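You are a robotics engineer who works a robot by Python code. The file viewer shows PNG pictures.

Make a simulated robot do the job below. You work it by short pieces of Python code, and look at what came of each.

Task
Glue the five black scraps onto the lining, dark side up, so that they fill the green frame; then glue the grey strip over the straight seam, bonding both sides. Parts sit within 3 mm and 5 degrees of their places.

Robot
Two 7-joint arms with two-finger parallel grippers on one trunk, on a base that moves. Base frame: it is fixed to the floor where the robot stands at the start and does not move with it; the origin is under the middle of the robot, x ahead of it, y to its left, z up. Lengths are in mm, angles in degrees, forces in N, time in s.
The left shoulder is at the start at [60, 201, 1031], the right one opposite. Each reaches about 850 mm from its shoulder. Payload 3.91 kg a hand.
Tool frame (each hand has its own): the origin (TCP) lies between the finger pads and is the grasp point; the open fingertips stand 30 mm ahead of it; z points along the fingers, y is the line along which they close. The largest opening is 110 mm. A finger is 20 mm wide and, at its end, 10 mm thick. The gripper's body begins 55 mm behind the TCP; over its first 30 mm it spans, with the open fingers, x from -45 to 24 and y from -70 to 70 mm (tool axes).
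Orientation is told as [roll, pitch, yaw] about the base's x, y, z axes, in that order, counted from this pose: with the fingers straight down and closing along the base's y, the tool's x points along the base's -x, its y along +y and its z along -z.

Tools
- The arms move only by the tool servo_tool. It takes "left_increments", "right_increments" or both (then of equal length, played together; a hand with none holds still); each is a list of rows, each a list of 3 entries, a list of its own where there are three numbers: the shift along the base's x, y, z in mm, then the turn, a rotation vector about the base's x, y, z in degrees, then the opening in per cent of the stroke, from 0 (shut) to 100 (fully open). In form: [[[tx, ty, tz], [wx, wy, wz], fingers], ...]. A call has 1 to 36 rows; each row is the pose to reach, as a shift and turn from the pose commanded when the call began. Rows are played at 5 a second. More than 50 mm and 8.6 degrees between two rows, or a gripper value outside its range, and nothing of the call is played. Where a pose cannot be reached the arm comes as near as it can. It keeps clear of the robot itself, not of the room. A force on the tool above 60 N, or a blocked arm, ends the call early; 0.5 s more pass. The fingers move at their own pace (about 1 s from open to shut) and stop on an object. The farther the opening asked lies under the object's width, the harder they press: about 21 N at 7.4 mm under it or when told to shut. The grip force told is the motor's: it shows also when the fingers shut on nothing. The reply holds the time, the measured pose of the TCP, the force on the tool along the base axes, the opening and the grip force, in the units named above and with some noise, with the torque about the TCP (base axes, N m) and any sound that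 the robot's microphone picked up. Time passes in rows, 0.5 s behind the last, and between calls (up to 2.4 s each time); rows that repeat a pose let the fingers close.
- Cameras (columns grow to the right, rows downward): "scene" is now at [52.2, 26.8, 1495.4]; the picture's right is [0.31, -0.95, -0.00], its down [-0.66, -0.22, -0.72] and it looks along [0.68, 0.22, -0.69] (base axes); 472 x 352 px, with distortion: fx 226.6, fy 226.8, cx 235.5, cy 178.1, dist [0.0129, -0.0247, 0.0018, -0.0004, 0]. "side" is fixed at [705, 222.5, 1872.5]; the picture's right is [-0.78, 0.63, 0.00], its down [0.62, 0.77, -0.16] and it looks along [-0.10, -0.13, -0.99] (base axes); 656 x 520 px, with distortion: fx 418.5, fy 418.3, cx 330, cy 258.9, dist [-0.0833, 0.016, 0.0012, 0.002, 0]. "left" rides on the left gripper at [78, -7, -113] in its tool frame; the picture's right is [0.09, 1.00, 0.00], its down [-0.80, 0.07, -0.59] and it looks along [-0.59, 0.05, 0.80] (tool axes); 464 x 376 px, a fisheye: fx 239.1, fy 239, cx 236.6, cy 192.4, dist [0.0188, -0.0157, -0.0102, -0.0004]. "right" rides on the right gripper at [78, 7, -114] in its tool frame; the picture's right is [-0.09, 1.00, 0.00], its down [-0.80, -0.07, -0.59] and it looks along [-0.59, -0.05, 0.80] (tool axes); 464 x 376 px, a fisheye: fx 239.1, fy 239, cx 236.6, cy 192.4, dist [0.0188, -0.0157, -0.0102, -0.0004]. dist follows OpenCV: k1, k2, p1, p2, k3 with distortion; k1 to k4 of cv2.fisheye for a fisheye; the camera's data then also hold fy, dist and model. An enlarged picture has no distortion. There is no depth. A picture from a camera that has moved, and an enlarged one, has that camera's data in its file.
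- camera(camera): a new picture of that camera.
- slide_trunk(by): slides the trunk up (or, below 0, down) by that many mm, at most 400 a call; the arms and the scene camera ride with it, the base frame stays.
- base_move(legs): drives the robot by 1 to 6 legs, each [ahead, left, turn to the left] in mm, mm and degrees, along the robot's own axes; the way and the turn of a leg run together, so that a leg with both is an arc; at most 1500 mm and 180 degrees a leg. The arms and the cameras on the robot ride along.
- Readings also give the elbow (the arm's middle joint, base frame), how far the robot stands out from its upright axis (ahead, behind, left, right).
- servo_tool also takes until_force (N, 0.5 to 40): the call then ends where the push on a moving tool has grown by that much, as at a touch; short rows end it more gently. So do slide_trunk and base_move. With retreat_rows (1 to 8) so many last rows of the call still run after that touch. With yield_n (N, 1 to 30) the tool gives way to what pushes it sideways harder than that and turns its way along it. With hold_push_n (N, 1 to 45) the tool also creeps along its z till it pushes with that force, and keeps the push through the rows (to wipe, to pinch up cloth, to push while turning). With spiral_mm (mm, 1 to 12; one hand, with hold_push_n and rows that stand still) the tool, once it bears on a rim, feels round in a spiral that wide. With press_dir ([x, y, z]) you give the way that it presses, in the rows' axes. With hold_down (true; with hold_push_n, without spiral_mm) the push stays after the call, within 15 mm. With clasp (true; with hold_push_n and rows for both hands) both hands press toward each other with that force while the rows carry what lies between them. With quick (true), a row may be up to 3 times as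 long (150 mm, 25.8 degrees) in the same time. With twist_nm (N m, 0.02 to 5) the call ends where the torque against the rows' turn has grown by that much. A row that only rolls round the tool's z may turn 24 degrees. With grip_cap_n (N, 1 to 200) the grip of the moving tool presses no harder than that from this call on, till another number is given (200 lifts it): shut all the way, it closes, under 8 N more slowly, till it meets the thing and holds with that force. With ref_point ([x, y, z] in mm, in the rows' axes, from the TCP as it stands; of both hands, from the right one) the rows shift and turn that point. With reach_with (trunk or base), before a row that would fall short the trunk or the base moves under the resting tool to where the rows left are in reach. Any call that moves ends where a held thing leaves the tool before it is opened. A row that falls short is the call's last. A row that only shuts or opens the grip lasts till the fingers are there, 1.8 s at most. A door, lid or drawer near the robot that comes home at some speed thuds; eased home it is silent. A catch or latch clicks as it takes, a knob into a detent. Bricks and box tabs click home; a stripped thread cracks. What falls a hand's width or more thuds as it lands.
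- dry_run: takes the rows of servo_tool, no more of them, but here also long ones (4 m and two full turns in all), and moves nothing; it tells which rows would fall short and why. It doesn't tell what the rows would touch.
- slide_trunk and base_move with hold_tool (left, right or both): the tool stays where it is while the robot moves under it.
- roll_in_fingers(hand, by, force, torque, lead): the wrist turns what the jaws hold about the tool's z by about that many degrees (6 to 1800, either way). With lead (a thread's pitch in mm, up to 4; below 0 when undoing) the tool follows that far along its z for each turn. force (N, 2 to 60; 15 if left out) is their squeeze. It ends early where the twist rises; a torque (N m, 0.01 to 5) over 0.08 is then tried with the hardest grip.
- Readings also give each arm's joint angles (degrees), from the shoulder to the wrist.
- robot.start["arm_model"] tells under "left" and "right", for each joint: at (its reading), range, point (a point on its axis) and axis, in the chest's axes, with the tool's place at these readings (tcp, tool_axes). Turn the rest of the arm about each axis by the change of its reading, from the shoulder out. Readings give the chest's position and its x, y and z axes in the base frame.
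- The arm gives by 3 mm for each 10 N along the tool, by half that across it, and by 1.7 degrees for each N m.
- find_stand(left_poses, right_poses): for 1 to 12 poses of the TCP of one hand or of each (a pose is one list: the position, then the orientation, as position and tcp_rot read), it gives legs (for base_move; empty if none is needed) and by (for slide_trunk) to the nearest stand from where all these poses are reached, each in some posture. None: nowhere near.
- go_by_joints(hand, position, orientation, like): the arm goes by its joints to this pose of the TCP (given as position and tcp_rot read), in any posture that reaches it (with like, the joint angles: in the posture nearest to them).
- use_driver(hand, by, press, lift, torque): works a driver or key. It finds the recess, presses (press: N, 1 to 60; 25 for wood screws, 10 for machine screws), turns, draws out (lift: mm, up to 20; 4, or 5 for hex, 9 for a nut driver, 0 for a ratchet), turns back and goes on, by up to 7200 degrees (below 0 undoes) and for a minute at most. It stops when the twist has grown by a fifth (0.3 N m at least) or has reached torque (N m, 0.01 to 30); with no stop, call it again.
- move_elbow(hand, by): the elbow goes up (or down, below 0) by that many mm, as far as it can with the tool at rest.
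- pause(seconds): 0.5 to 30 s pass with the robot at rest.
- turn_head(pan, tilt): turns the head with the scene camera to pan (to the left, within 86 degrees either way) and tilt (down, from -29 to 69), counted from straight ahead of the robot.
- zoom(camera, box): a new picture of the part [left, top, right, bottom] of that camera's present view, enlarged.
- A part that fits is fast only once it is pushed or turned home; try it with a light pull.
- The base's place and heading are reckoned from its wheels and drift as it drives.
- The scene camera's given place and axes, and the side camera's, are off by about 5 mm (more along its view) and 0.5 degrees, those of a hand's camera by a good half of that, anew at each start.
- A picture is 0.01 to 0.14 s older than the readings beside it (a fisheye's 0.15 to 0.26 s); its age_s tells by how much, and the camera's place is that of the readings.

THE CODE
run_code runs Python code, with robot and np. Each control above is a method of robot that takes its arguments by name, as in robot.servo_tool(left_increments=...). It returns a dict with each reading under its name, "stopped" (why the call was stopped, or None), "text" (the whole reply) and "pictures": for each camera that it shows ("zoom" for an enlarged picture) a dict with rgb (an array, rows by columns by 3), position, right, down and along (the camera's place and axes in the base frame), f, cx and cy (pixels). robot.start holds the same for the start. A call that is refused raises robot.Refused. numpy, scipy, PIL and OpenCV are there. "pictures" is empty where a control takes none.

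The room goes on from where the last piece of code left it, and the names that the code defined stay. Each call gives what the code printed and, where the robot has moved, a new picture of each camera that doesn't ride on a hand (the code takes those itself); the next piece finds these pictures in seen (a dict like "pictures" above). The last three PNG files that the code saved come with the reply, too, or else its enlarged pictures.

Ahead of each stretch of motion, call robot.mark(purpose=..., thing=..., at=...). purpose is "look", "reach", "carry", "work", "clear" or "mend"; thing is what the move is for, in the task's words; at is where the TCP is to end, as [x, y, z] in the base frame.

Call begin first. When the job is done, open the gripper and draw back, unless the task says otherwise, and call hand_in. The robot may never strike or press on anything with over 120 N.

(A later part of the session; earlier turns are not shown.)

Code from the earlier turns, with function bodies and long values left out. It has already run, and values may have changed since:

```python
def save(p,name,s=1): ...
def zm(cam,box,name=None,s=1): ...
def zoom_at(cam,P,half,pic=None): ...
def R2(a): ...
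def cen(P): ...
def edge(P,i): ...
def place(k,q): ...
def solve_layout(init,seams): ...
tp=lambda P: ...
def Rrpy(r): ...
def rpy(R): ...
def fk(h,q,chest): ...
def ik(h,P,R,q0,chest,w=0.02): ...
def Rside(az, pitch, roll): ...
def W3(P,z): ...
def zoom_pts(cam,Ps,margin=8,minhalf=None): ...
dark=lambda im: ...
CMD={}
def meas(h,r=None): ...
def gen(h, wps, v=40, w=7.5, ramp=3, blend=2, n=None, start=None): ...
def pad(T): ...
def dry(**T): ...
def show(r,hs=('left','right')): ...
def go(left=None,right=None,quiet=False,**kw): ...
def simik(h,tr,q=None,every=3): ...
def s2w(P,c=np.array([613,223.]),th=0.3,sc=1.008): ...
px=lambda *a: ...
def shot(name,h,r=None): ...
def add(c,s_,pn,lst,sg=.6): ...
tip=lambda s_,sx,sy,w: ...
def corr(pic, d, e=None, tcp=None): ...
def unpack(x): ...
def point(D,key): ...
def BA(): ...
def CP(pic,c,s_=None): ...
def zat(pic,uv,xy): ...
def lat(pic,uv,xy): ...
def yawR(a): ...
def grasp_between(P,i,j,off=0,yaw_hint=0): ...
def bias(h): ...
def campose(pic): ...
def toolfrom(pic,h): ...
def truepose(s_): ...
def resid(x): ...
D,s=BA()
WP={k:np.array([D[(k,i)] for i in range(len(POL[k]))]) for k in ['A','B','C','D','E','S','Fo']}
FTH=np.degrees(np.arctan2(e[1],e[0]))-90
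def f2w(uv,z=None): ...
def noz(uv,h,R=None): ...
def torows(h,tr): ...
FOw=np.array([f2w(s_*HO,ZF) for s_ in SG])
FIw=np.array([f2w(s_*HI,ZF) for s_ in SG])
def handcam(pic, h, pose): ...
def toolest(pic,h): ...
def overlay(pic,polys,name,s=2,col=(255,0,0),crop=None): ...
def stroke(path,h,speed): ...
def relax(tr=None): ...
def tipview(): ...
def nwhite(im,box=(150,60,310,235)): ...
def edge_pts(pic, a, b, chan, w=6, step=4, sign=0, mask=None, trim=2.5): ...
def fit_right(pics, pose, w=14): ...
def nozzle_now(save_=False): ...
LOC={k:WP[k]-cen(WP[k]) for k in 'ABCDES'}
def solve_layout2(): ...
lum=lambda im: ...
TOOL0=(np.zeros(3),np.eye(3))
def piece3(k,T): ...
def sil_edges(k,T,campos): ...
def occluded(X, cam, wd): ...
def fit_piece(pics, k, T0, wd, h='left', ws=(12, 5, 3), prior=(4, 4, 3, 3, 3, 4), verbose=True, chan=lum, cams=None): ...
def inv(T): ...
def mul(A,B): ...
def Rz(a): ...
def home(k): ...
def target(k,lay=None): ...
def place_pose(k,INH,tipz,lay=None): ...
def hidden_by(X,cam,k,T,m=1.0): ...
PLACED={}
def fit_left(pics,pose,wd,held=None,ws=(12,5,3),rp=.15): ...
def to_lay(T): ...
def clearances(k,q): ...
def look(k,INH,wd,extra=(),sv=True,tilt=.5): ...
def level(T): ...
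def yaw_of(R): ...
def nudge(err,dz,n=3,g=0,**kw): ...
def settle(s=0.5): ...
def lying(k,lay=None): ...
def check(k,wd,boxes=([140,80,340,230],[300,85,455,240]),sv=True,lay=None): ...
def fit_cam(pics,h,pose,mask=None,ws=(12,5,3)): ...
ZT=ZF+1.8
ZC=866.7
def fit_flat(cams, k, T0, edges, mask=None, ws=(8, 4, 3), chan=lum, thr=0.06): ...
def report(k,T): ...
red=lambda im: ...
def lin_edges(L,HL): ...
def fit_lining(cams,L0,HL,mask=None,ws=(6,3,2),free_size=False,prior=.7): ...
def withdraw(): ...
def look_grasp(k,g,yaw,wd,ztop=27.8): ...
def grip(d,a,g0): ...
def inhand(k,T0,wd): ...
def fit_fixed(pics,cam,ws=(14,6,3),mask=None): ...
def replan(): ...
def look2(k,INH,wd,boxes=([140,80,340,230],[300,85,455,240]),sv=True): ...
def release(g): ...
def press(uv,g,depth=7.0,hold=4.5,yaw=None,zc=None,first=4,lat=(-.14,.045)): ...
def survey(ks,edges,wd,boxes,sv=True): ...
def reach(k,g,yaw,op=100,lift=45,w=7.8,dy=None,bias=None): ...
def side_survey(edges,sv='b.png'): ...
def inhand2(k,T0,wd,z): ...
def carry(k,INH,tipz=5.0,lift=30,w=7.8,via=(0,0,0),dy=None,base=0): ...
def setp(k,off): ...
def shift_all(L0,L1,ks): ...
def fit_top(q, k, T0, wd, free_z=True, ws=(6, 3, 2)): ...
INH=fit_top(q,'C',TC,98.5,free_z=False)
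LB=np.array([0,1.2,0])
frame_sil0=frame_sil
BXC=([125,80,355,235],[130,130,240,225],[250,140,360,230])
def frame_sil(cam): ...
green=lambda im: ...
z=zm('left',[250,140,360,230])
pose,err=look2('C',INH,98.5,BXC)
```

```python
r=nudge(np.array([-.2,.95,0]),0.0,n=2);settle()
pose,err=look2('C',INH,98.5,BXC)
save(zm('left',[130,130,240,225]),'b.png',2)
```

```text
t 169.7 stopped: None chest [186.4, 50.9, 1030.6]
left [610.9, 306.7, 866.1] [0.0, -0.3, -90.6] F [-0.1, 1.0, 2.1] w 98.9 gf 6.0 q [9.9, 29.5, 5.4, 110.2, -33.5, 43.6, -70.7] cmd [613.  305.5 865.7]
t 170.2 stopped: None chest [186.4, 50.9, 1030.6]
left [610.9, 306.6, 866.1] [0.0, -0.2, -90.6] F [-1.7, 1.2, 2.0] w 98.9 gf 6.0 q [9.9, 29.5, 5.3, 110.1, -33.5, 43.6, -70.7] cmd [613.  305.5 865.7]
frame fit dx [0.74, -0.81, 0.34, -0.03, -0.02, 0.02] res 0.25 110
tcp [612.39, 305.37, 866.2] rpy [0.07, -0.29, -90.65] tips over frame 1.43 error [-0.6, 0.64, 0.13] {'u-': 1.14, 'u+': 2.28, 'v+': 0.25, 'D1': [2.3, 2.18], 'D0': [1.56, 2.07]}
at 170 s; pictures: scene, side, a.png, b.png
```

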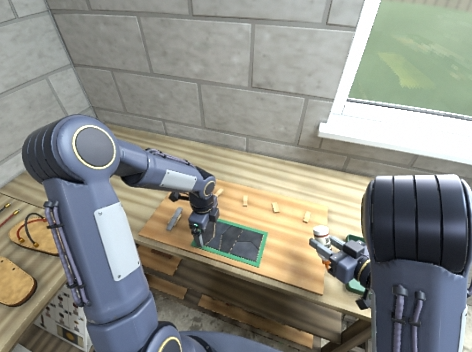

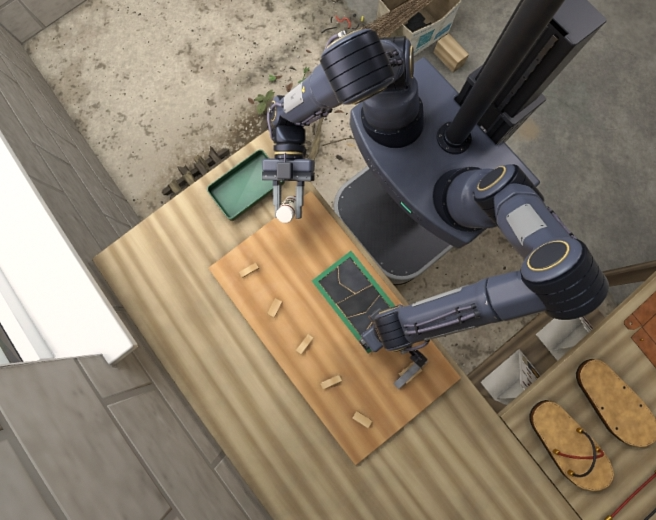

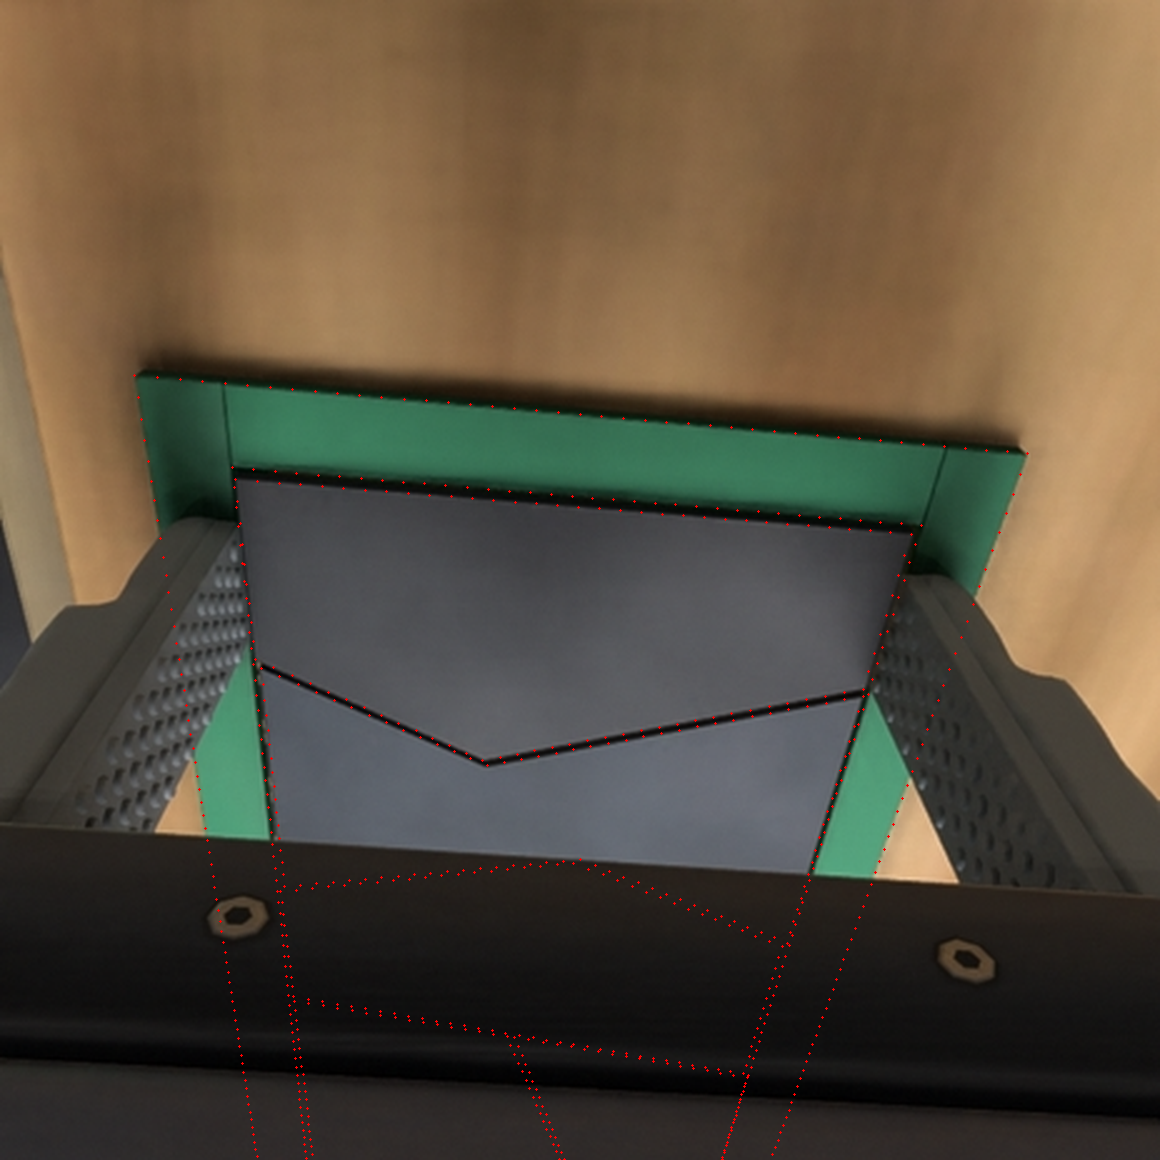

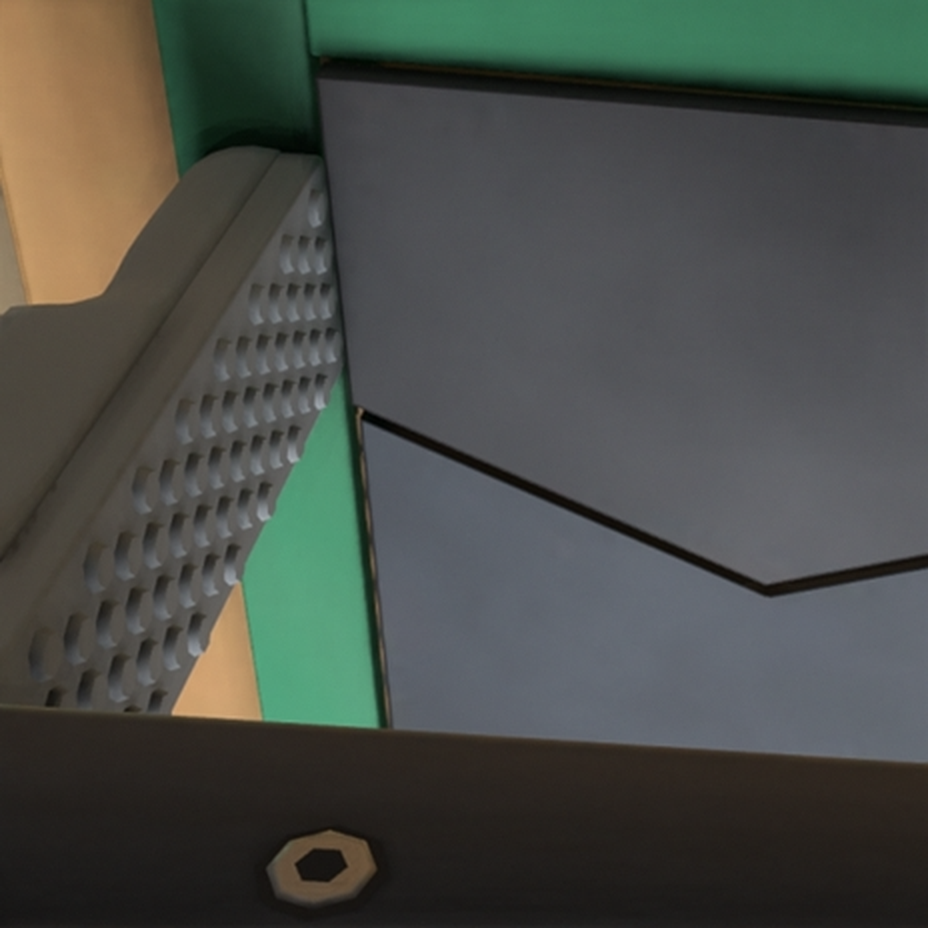

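```python
r=nudge(np.array([0.2,0,0]),0.9,n=1);settle()
pose,err=look2('C',INH,98.5,BXC)
```

```text
t 170.7 stopped: None chest [186.6, 50.9, 1030.5]
left [611.1, 306.3, 866.2] [0.0, -0.2, -90.6] F [-0.3, 1.3, 0.1] w 98.9 gf 6.0 q [9.8, 29.5, 5.4, 110.1, -33.5, 43.6, -70.7] cmd [612.8 305.5 866.6]
t 171.2 stopped: None chest [186.6, 50.9, 1030.6]
left [611.2, 304.0, 865.8] [0.0, -0.2, -90.7] F [0.6, 1.7, 0.0] w 98.9 gf 5.7 q [9.8, 29.5, 5.4, 110.1, -33.5, 43.6, -70.7] cmd [612.8 305.5 866.6]
frame fit dx [0.66, 0.15, 0.4, -0.02, -0.02, 0.0] res 0.25 112
tcp [612.65, 304.91, 866.26] rpy [0.13, -0.3, -90.74] tips over frame 1.48 error [-0.3, 0.19, 0.04] {'u-': 1.46, 'u+': 1.95, 'v+': 0.79, 'D1': [1.7, 1.68], 'D0': [1.26, 1.84]}
at 171 s; pictures: scene, side, a.png
```

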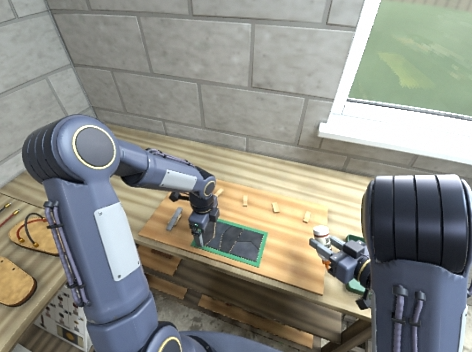

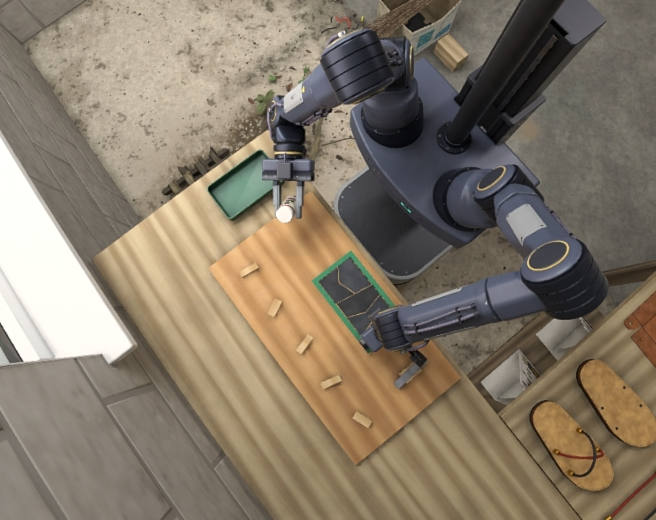

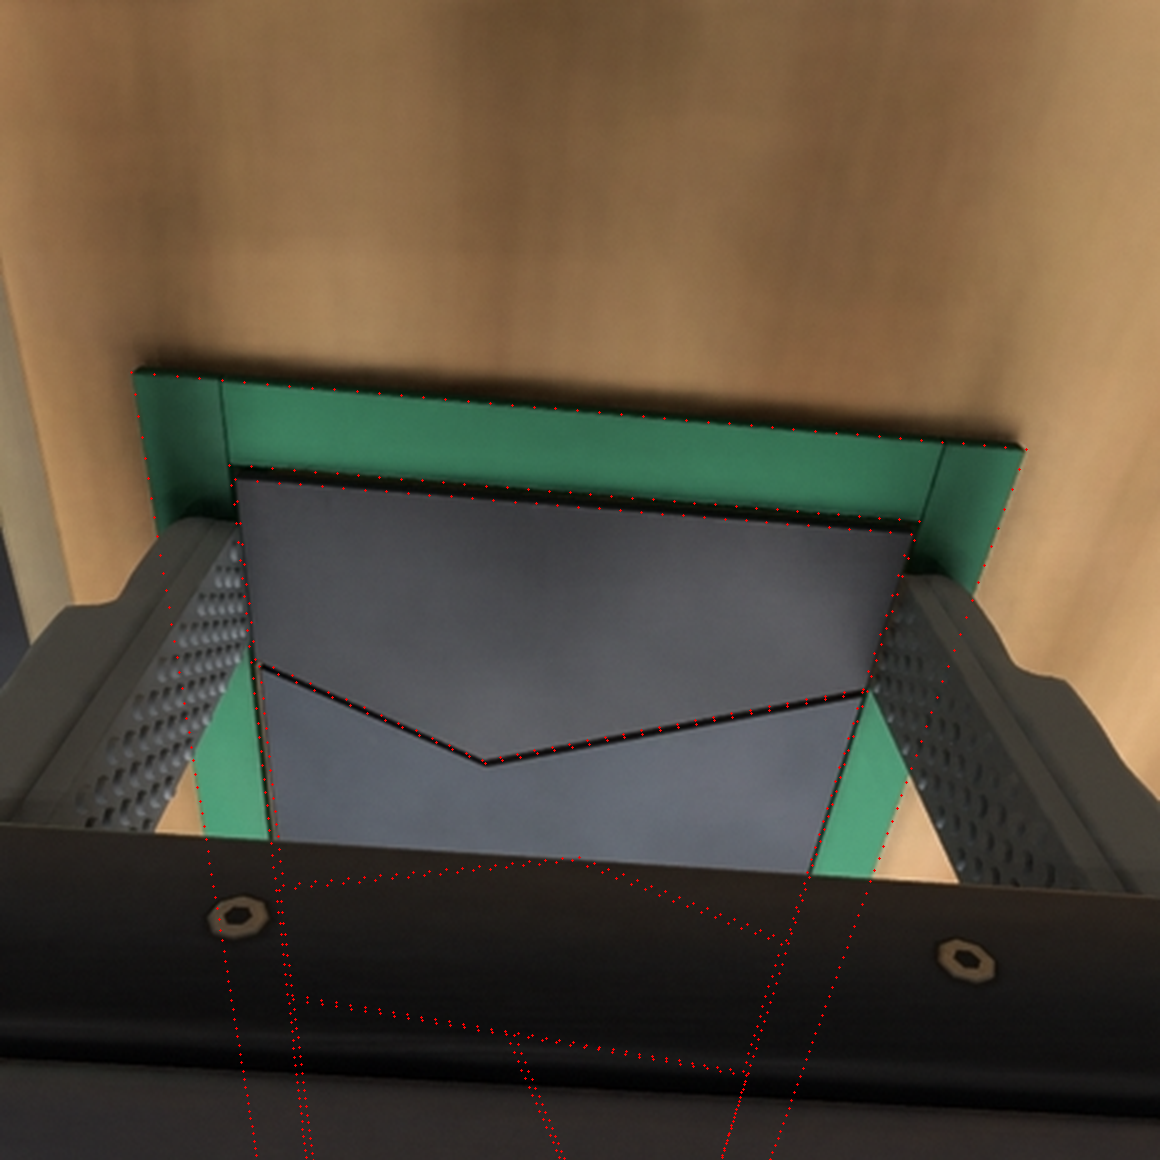

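```python
robot.mark(purpose='work',thing='fifth black scrap: let it down on the glue and press it',at=(CMD['left'][0]+[0,0,9]).tolist())
TC=mul(pose,INH);PLACED['C']=(np.r_[TC[0][:2],ZT],Rz(to_lay(TC)[2]+FTH))
r=release(96)
pose,cams,vis=survey(None,None,105,BXC)
overlay(cams[0],[FIw]+[piece3(k,T)[0] for k,T in PLACED.items()],'a.png',2.5)
save(zm('right',[300,25,390,80]),'b.png',2.5)
```

```text
t 173.1 stopped: None chest [186.6, 50.8, 1030.6]
left [613.3, 304.5, 875.9] [-0.1, -0.3, -90.7] F [0.0, 0.9, 0.2] w 105.8 gf 0.1 q [9.7, 28.3, 5.9, 109.9, -32.7, 45.2, -71.2] cmd [612.8 305.5 875.6]
frame fit dx [-0.61, 0.27, -0.44, 0.04, -0.03, 0.07] res 0.24 134
tcp [612.72, 304.24, 875.77]
at 173 s; pictures: scene, side, a.png, b.png
```

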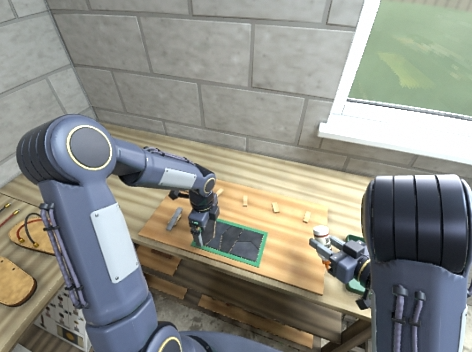

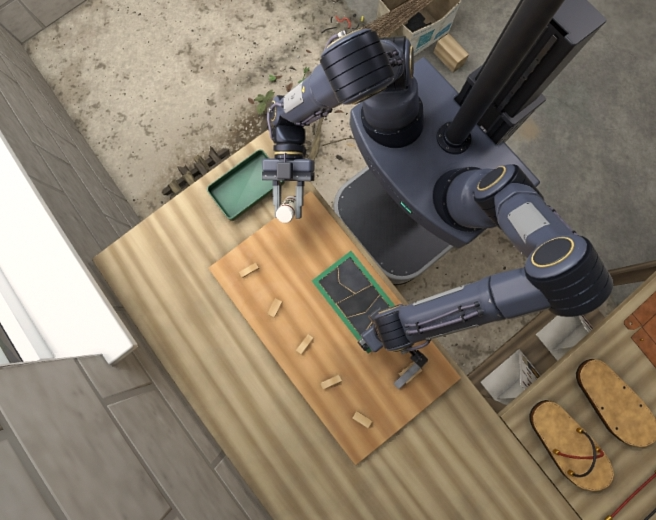

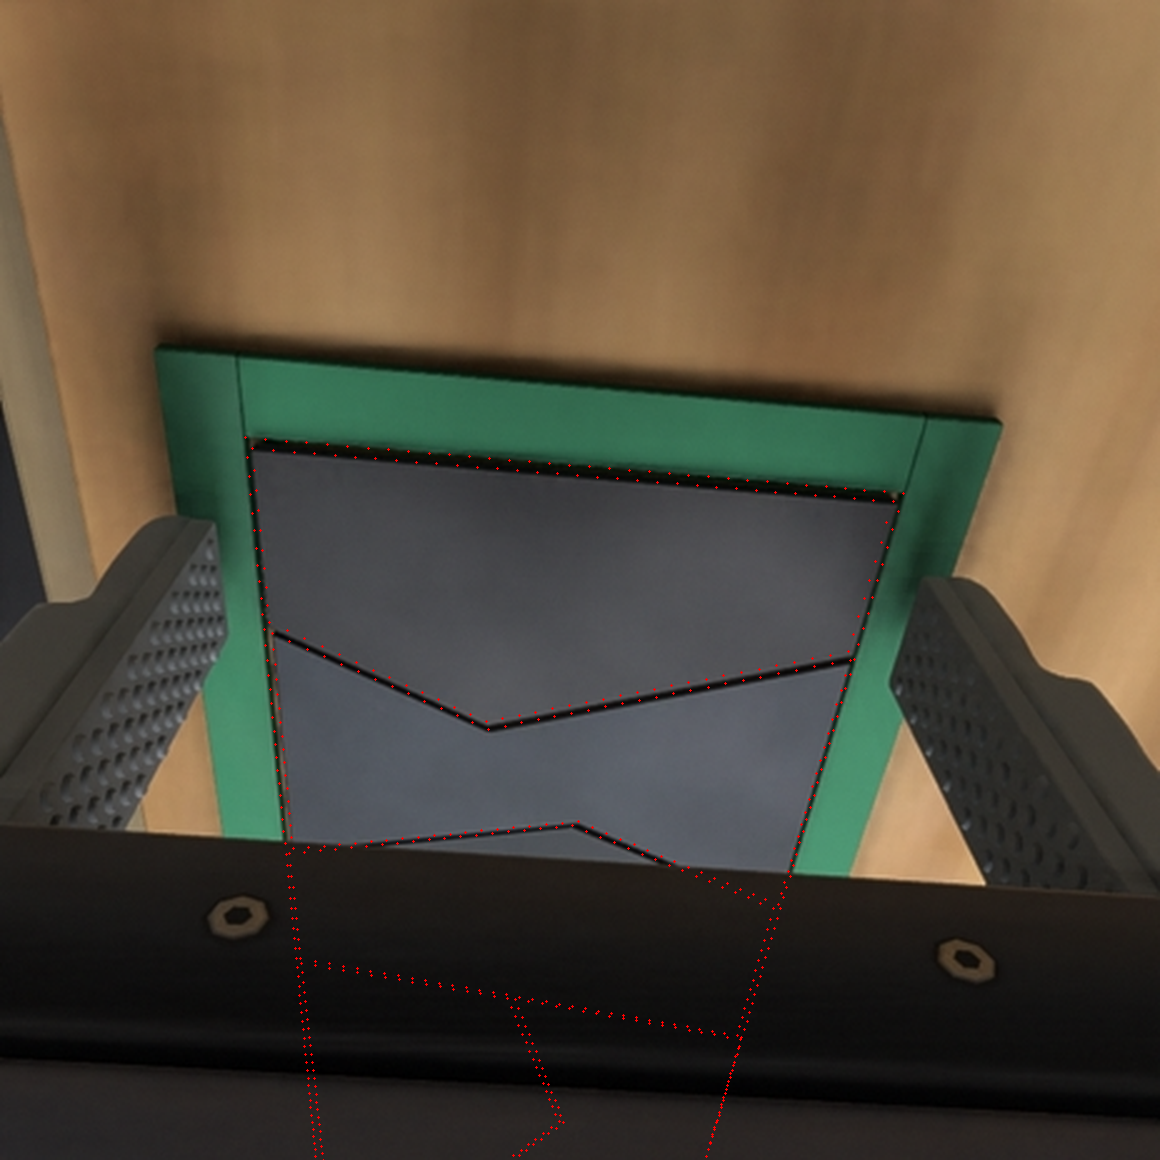

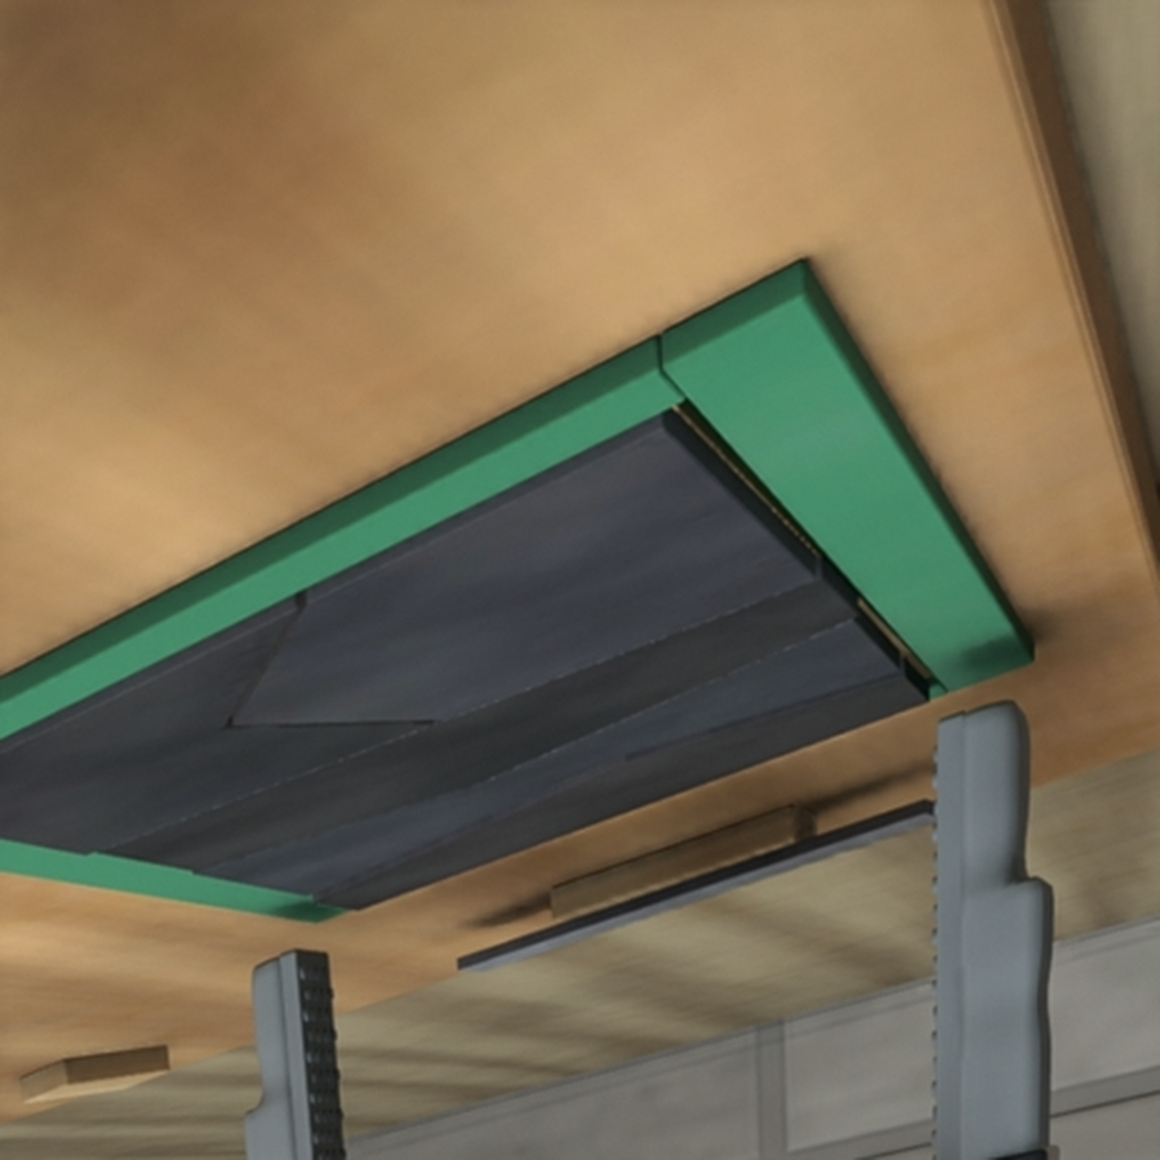

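```python
import inspect
print(np.round(place('C',to_lay(PLACED['C'])),1))
robot.mark(purpose='work',thing='black scrap (fifth), press onto the glue',at=[*f2w((0,82)).tolist()[:2],ZC-7])
r=press((0,82),42,lat=(-.14,0))
print(r['text'][:900])
```

```text
[[-49.3  70.2]
 [-49.3  99.8]
 [ 48.9  99.9]
 [ 48.7  73. ]
 [-12.3  53.3]]
t 176.0 stopped: None chest [184.5, 50.8, 1030.4]
left [612.6, 303.0, 868.3] [0.2, -0.1, -90.8] F [-1.2, 1.5, 20.0] w 46.3 gf 0.0 q [9.6, 29.6, 5.4, 110.0, -33.7, 43.6, -70.5] cmd [612.2 304.8 859.7]
t 180.5 stopped: None chest [184.7, 50.8, 1030.2]
left [612.9, 303.1, 867.5] [0.2, -0.1, -91.0] F [-0.9, 1.2, 18.4] w 46.3 gf 0.1 q [9.6, 29.6, 5.4, 109.9, -33.7, 43.8, -70.6] cmd [612.2 304.8 859.7]
clock: 180.5
left_position: [612.9, 303.1, 867.5]
left_tcp_rot: [0.2, -0.1, -91.0]
left_contact_force: [-0.9, 1.2, 18.4]
left_mean force: [-0.84, 1.3, 19.64]
left_wrist_torque: [0.01, 0.11, -0.06]
left_grip_width: 46.3
left_finger_force: 0.1
left_joint angles: [9.6, 29.6, 5.4, 109.9, -33.7, 43.8, -70.6]
left_elbow: [406.8, 379.5, 1297.9]
right_position: [609.8, -49.0, 951.4]
right_tcp_rot: [19.3, -67.8, 29.0]
right_contact_force: [0.2, 0.8, -0.7]
right_mean force: [0.02, 0.15, -0.97]
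right_wrist_torque: [0.01, -0.03, 0.01]
right_grip_width: 37.5
right_finger_force: 7.5
right_joint angles: [-44.5, 50.1, -67.3, 135.9, -62.0, -84.4, 33.2]
right_elbow: [428.6, -53.8, 1295.8]
trunk travel left (down, up): [-475.0, 115.0]
robot x, y, heading: [182.4, 50.0, 0.0]
stands out: [486.0, 287.0, 397.0, 309.0]
chest position: [184.7, 50.8, 1030.2]
chest axes: [[1.0, 0.0005, -0.0009], [-0.0005, 1.0, -0.
at 180 s; pictures: scene, side
```

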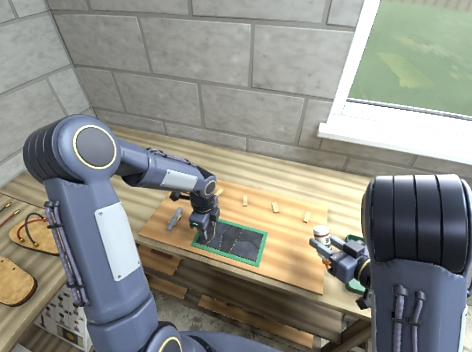

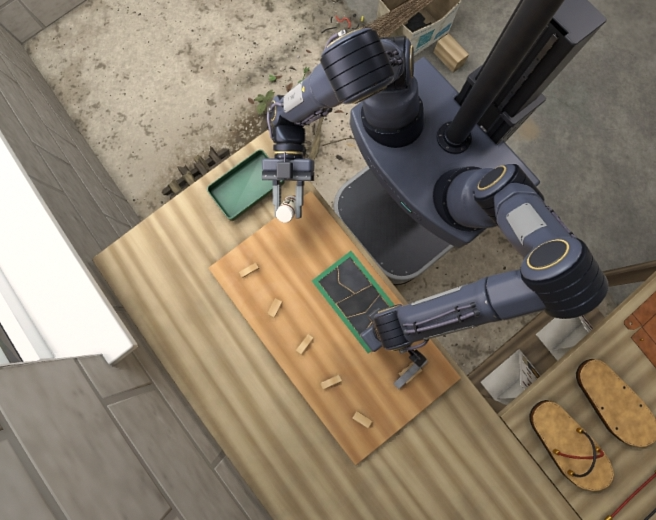

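```python
print(WP['S'],LOC['S'],D['zs'],D['zp'])
a=zoom_at('side',np.r_[cen(WP['S']),843],40);save(a,'a.png',1.5)
b=zoom_at('scene',np.r_[cen(WP['S']),843],30);save(b,'b.png',1.5)
c=zoom_at('side',f2w((0,-21),ZT),55);save(c,'c.png',1.5)
print(grasp_between(WP['S'],0,2,0,-87),grasp_between(WP['S'],1,3,0,0))
for k in PLACED: print(k,np.round(place(k,to_lay(PLACED[k])),1).tolist())
```

```text
[[576.2 419.3]
 [575.2 437.4]
 [672.8 442.7]
 [673.6 424.8]] [[-48.2 -11.8]
 [-49.2   6.3]
 [ 48.4  11.7]
 [ 49.3  -6.2]] 842.6530614558 842.4848879727115
(array([624.5, 431.1]), np.float64(-87.1249815677458), np.float64(97.67252342443328)) (array([624.4, 431. ]), np.float64(3.2098241355309227), np.float64(18.02499211753301))
E [[-48.3, -99.7], [-49.3, -13.0], [-4.3, -20.5], [10.9, -65.3], [-11.6, -99.3]]
B [[50.1, -98.6], [-10.0, -98.7], [12.2, -65.5], [-2.7, -20.6], [49.9, -30.0]]
A [[48.9, -28.7], [-49.3, -11.6], [-49.7, 18.4], [5.3, 30.6], [48.7, 12.1]]
D [[-49.0, 68.1], [-11.8, 51.7], [49.4, 71.5], [49.5, 13.1], [6.4, 31.6], [-48.8, 19.8]]
C [[-49.3, 70.2], [-49.3, 99.8], [48.9, 99.9], [48.7, 73.0], [-12.3, 53.3]]
at 180 s; pictures: a.png, b.png, c.png
```

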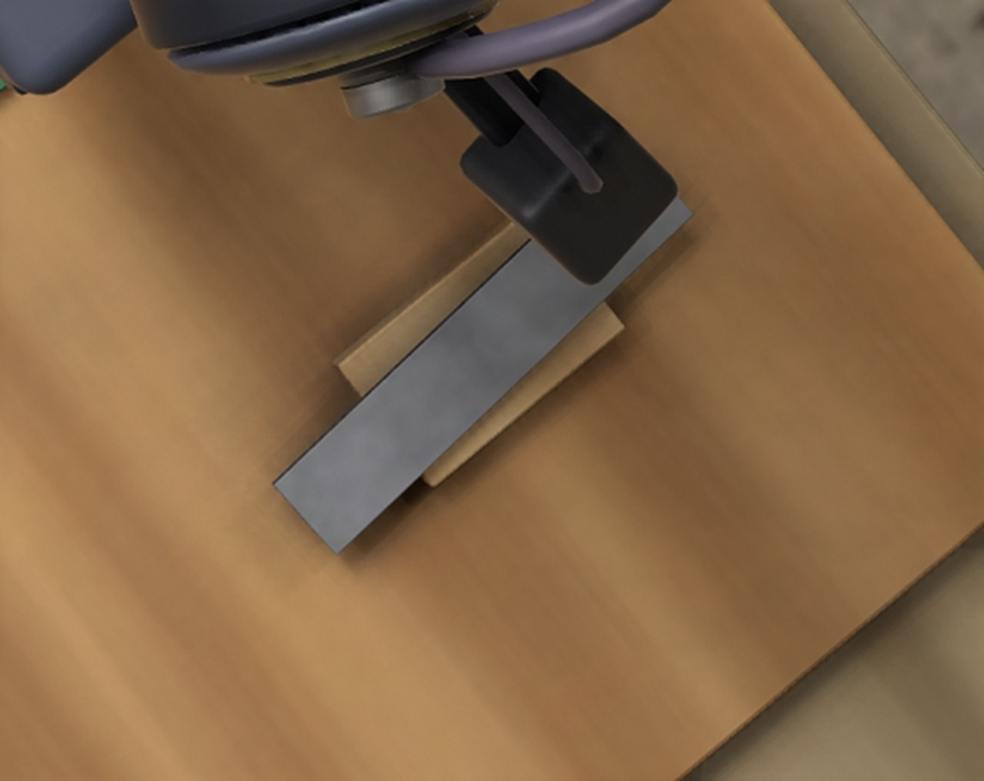

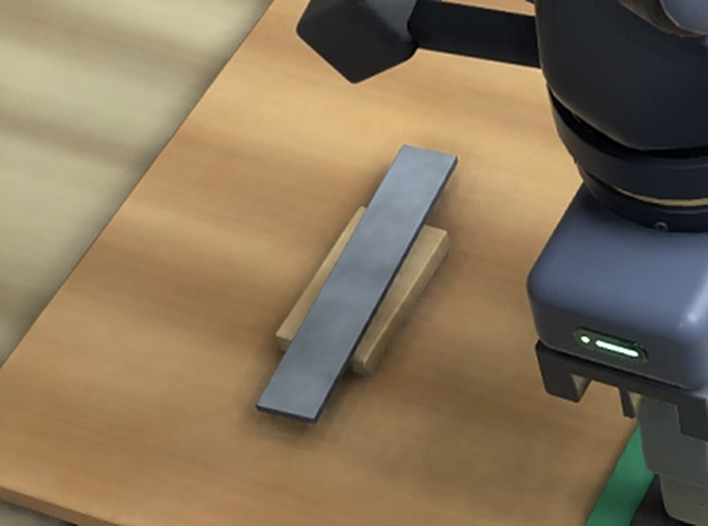

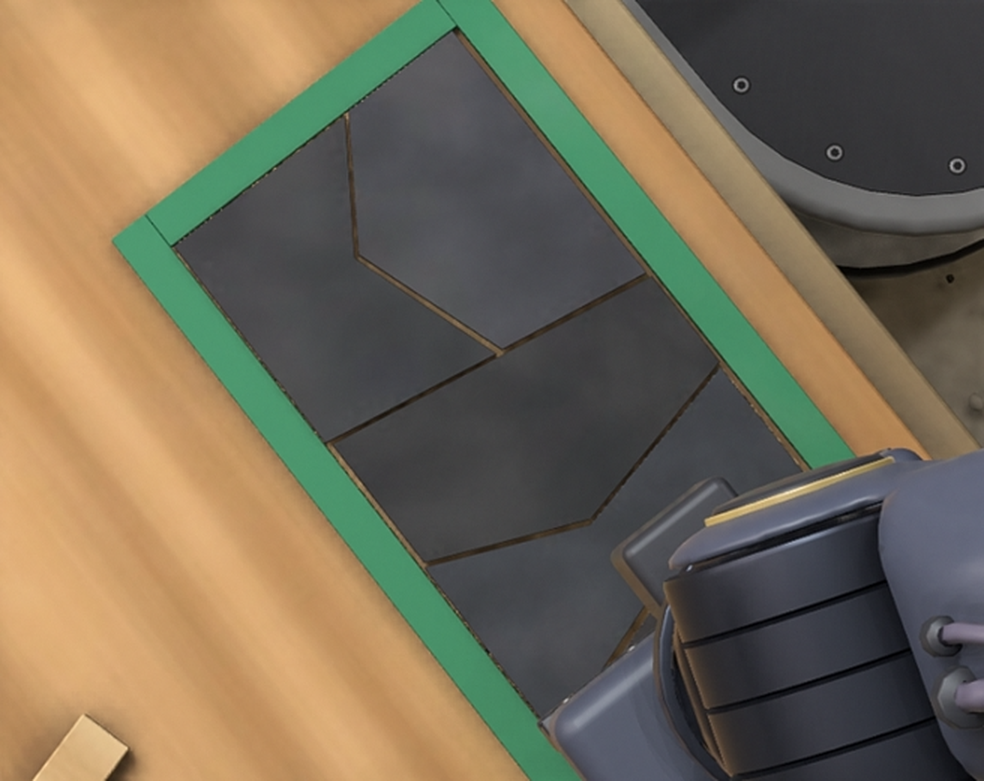

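```python
gS,yS,wS=grasp_between(WP['S'],0,2,0,-87)
tr,gp=reach('S',gS,yS,op=100,lift=16,bias=LB+[0,0,1.2])
for t in tr: print(np.round(t[0],1),round(yaw_of(t[1]),1),t[2])
dry(left=tr)
```

```text
[612.2 304.8 861.5] -90.9 42.0
[612.2 304.8 866.9] -90.9 42.0
[612.6 309.3 876.2] -90.8 42.0
[614.2 326.4 887. ] -90.2 100.0
[617.1 356.1 895. ] -89.3 100.0
[620.2 388.3 898.7] -88.3 100.0
[622.8 414.7 898.1] -87.6 100.0
[624.1 428.6 893.1] -87.2 100.0
[624.5 432.3 885. ] -87.1 100.0
[624.5 432.3 877.4] -87.1 100.0
[624.5 432.3 872.9] -87.1 100.0
[624.5 432.3 871.4] -87.1 100.0
12 rows: every row is in reach
at 180 s; pictures: scene, side
```

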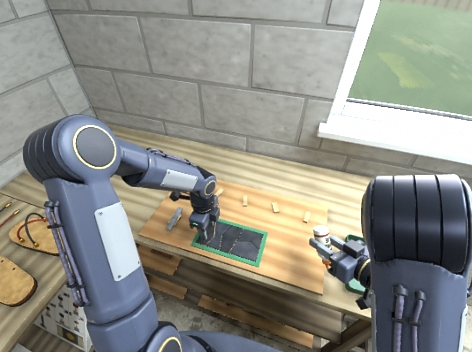

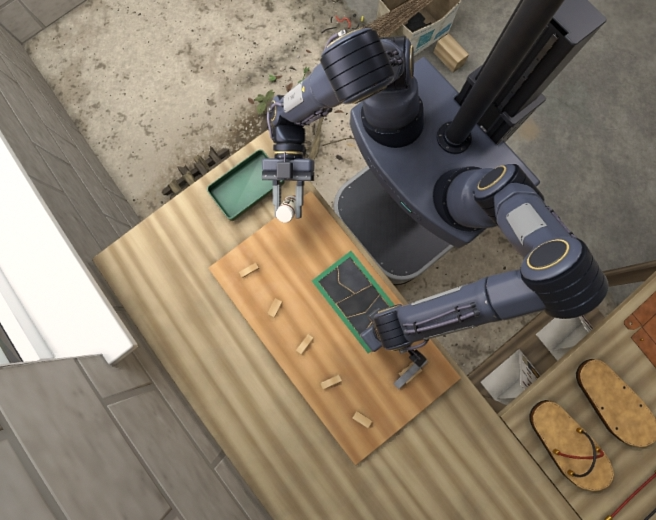

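```python
robot.mark(purpose='reach',thing='grey strip',at=gp.tolist())
go(left=tr,grip_cap_n=7);r=settle()
wd=r['left_grip_width']
d,a,want=look_grasp('S',gS,yS,wd,ztop=28.4)
pic=zm('left',[100,60,380,260]);q=handcam(pic,'left',TOOL0)
T0=mul(inv(toolest(pic,'left')),home('S'))
save(pic,'b.png',1.5)
```

```text
t 183.3 stopped: None chest [185.0, 49.8, 1030.6]
left [624.4, 431.8, 870.6] [0.1, 0.0, -87.3] F [0.5, 0.3, 0.1] w 110.1 gf 0.1 q [24.8, 28.6, 4.1, 99.3, -28.2, 47.9, -90.3] cmd [624.5 432.3 871.4]
t 183.8 stopped: None chest [185.0, 49.8, 1030.6]
left [624.3, 432.2, 870.7] [0.1, 0.0, -87.3] F [0.0, -0.7, -0.1] w 110.1 gf 0.1 q [24.9, 28.6, 4.1, 99.3, -28.2, 47.9, -90.4] cmd [624.5 432.3 871.4]
fit S dx [0.84, -0.31, -0.36, -0.0, 0.0, 0.02] res px 0.02 54
piece in tool [0.36, -0.46, 28.47] want [0.0, -0.09, 28.4] move [-0.38, 0.34, -0.07] yaw 0.1
at 184 s; pictures: scene, side, a.png, b.png
```

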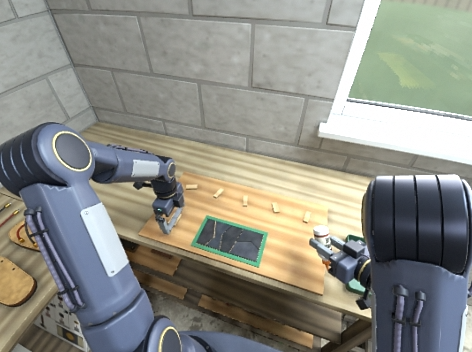

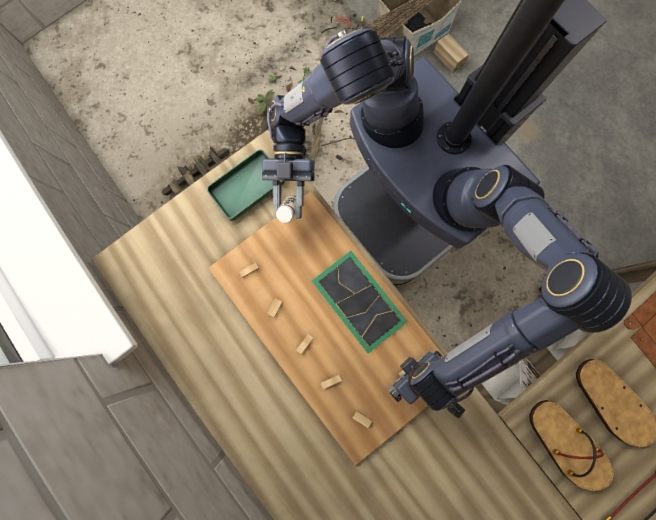

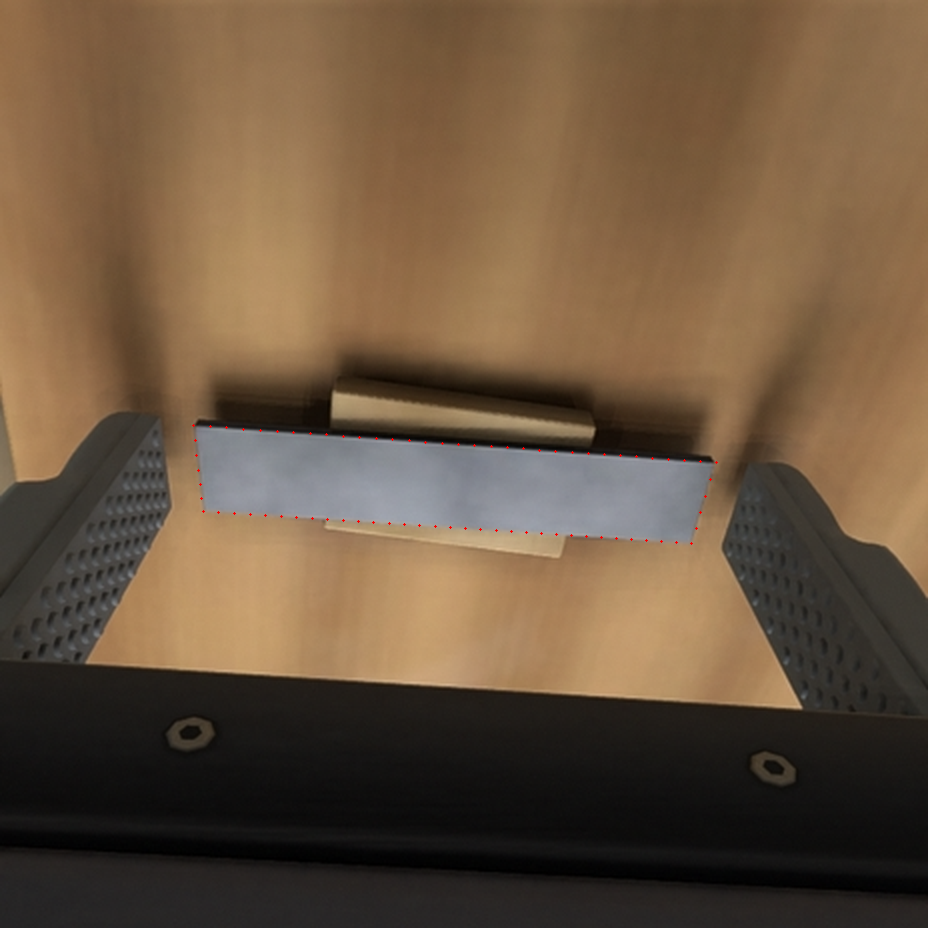

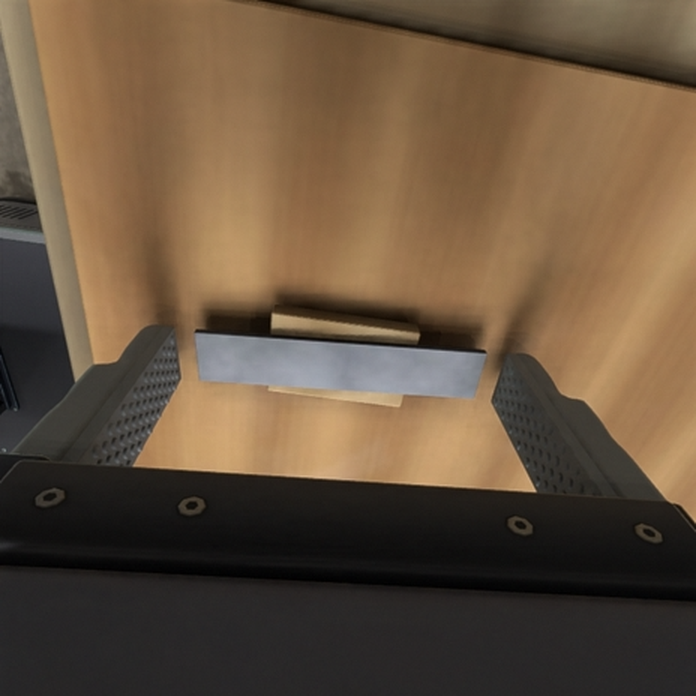

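```python
robot.mark(purpose='reach',thing='grey strip',at=gp.tolist())
r=grip(np.zeros(3),0,100);r=settle()
wd=r['left_grip_width']
cams=side_survey({k:range(len(LOC[k])) for k in []},sv='b.png')
pic=zm('left',[125,80,355,235]);q=handcam(pic,'left',TOOL0)
INH_S=fit_top(q,'S',want,wd,ws=(8,4,2))
overlay(q,[piece3('S',INH_S)[0]],'a.png',2)
c=zoom_at('scene',f2w((0,0),ZT),42);save(c,'c.png',2)
```

```text
t 185.6 stopped: None chest [184.9, 49.6, 1030.6]
left [625.2, 431.6, 872.3] [-0.1, -0.3, -87.3] F [0.0, -1.1, 2.0] w 97.6 gf 6.3 q [25.1, 28.8, 4.2, 99.0, -27.9, 48.3, -90.8] cmd [624.5 432.3 871.4]
t 186.1 stopped: None chest [184.9, 49.6, 1030.6]
left [625.2, 431.6, 872.3] [-0.1, -0.3, -87.3] F [-0.1, -0.4, 2.2] w 97.6 gf 5.8 q [25.1, 28.8, 4.2, 99.0, -27.9, 48.3, -90.8] cmd [624.5 432.3 871.4]
side fit [-0.29, 0.0, -0.1, 0.07, -0.75, -0.03] 0.24 475
top fit [-0.27, -0.11, 29.81] yaw 0.27 res 0.24 90
at 186 s; pictures: scene, side, b.png, a.png, c.png
```

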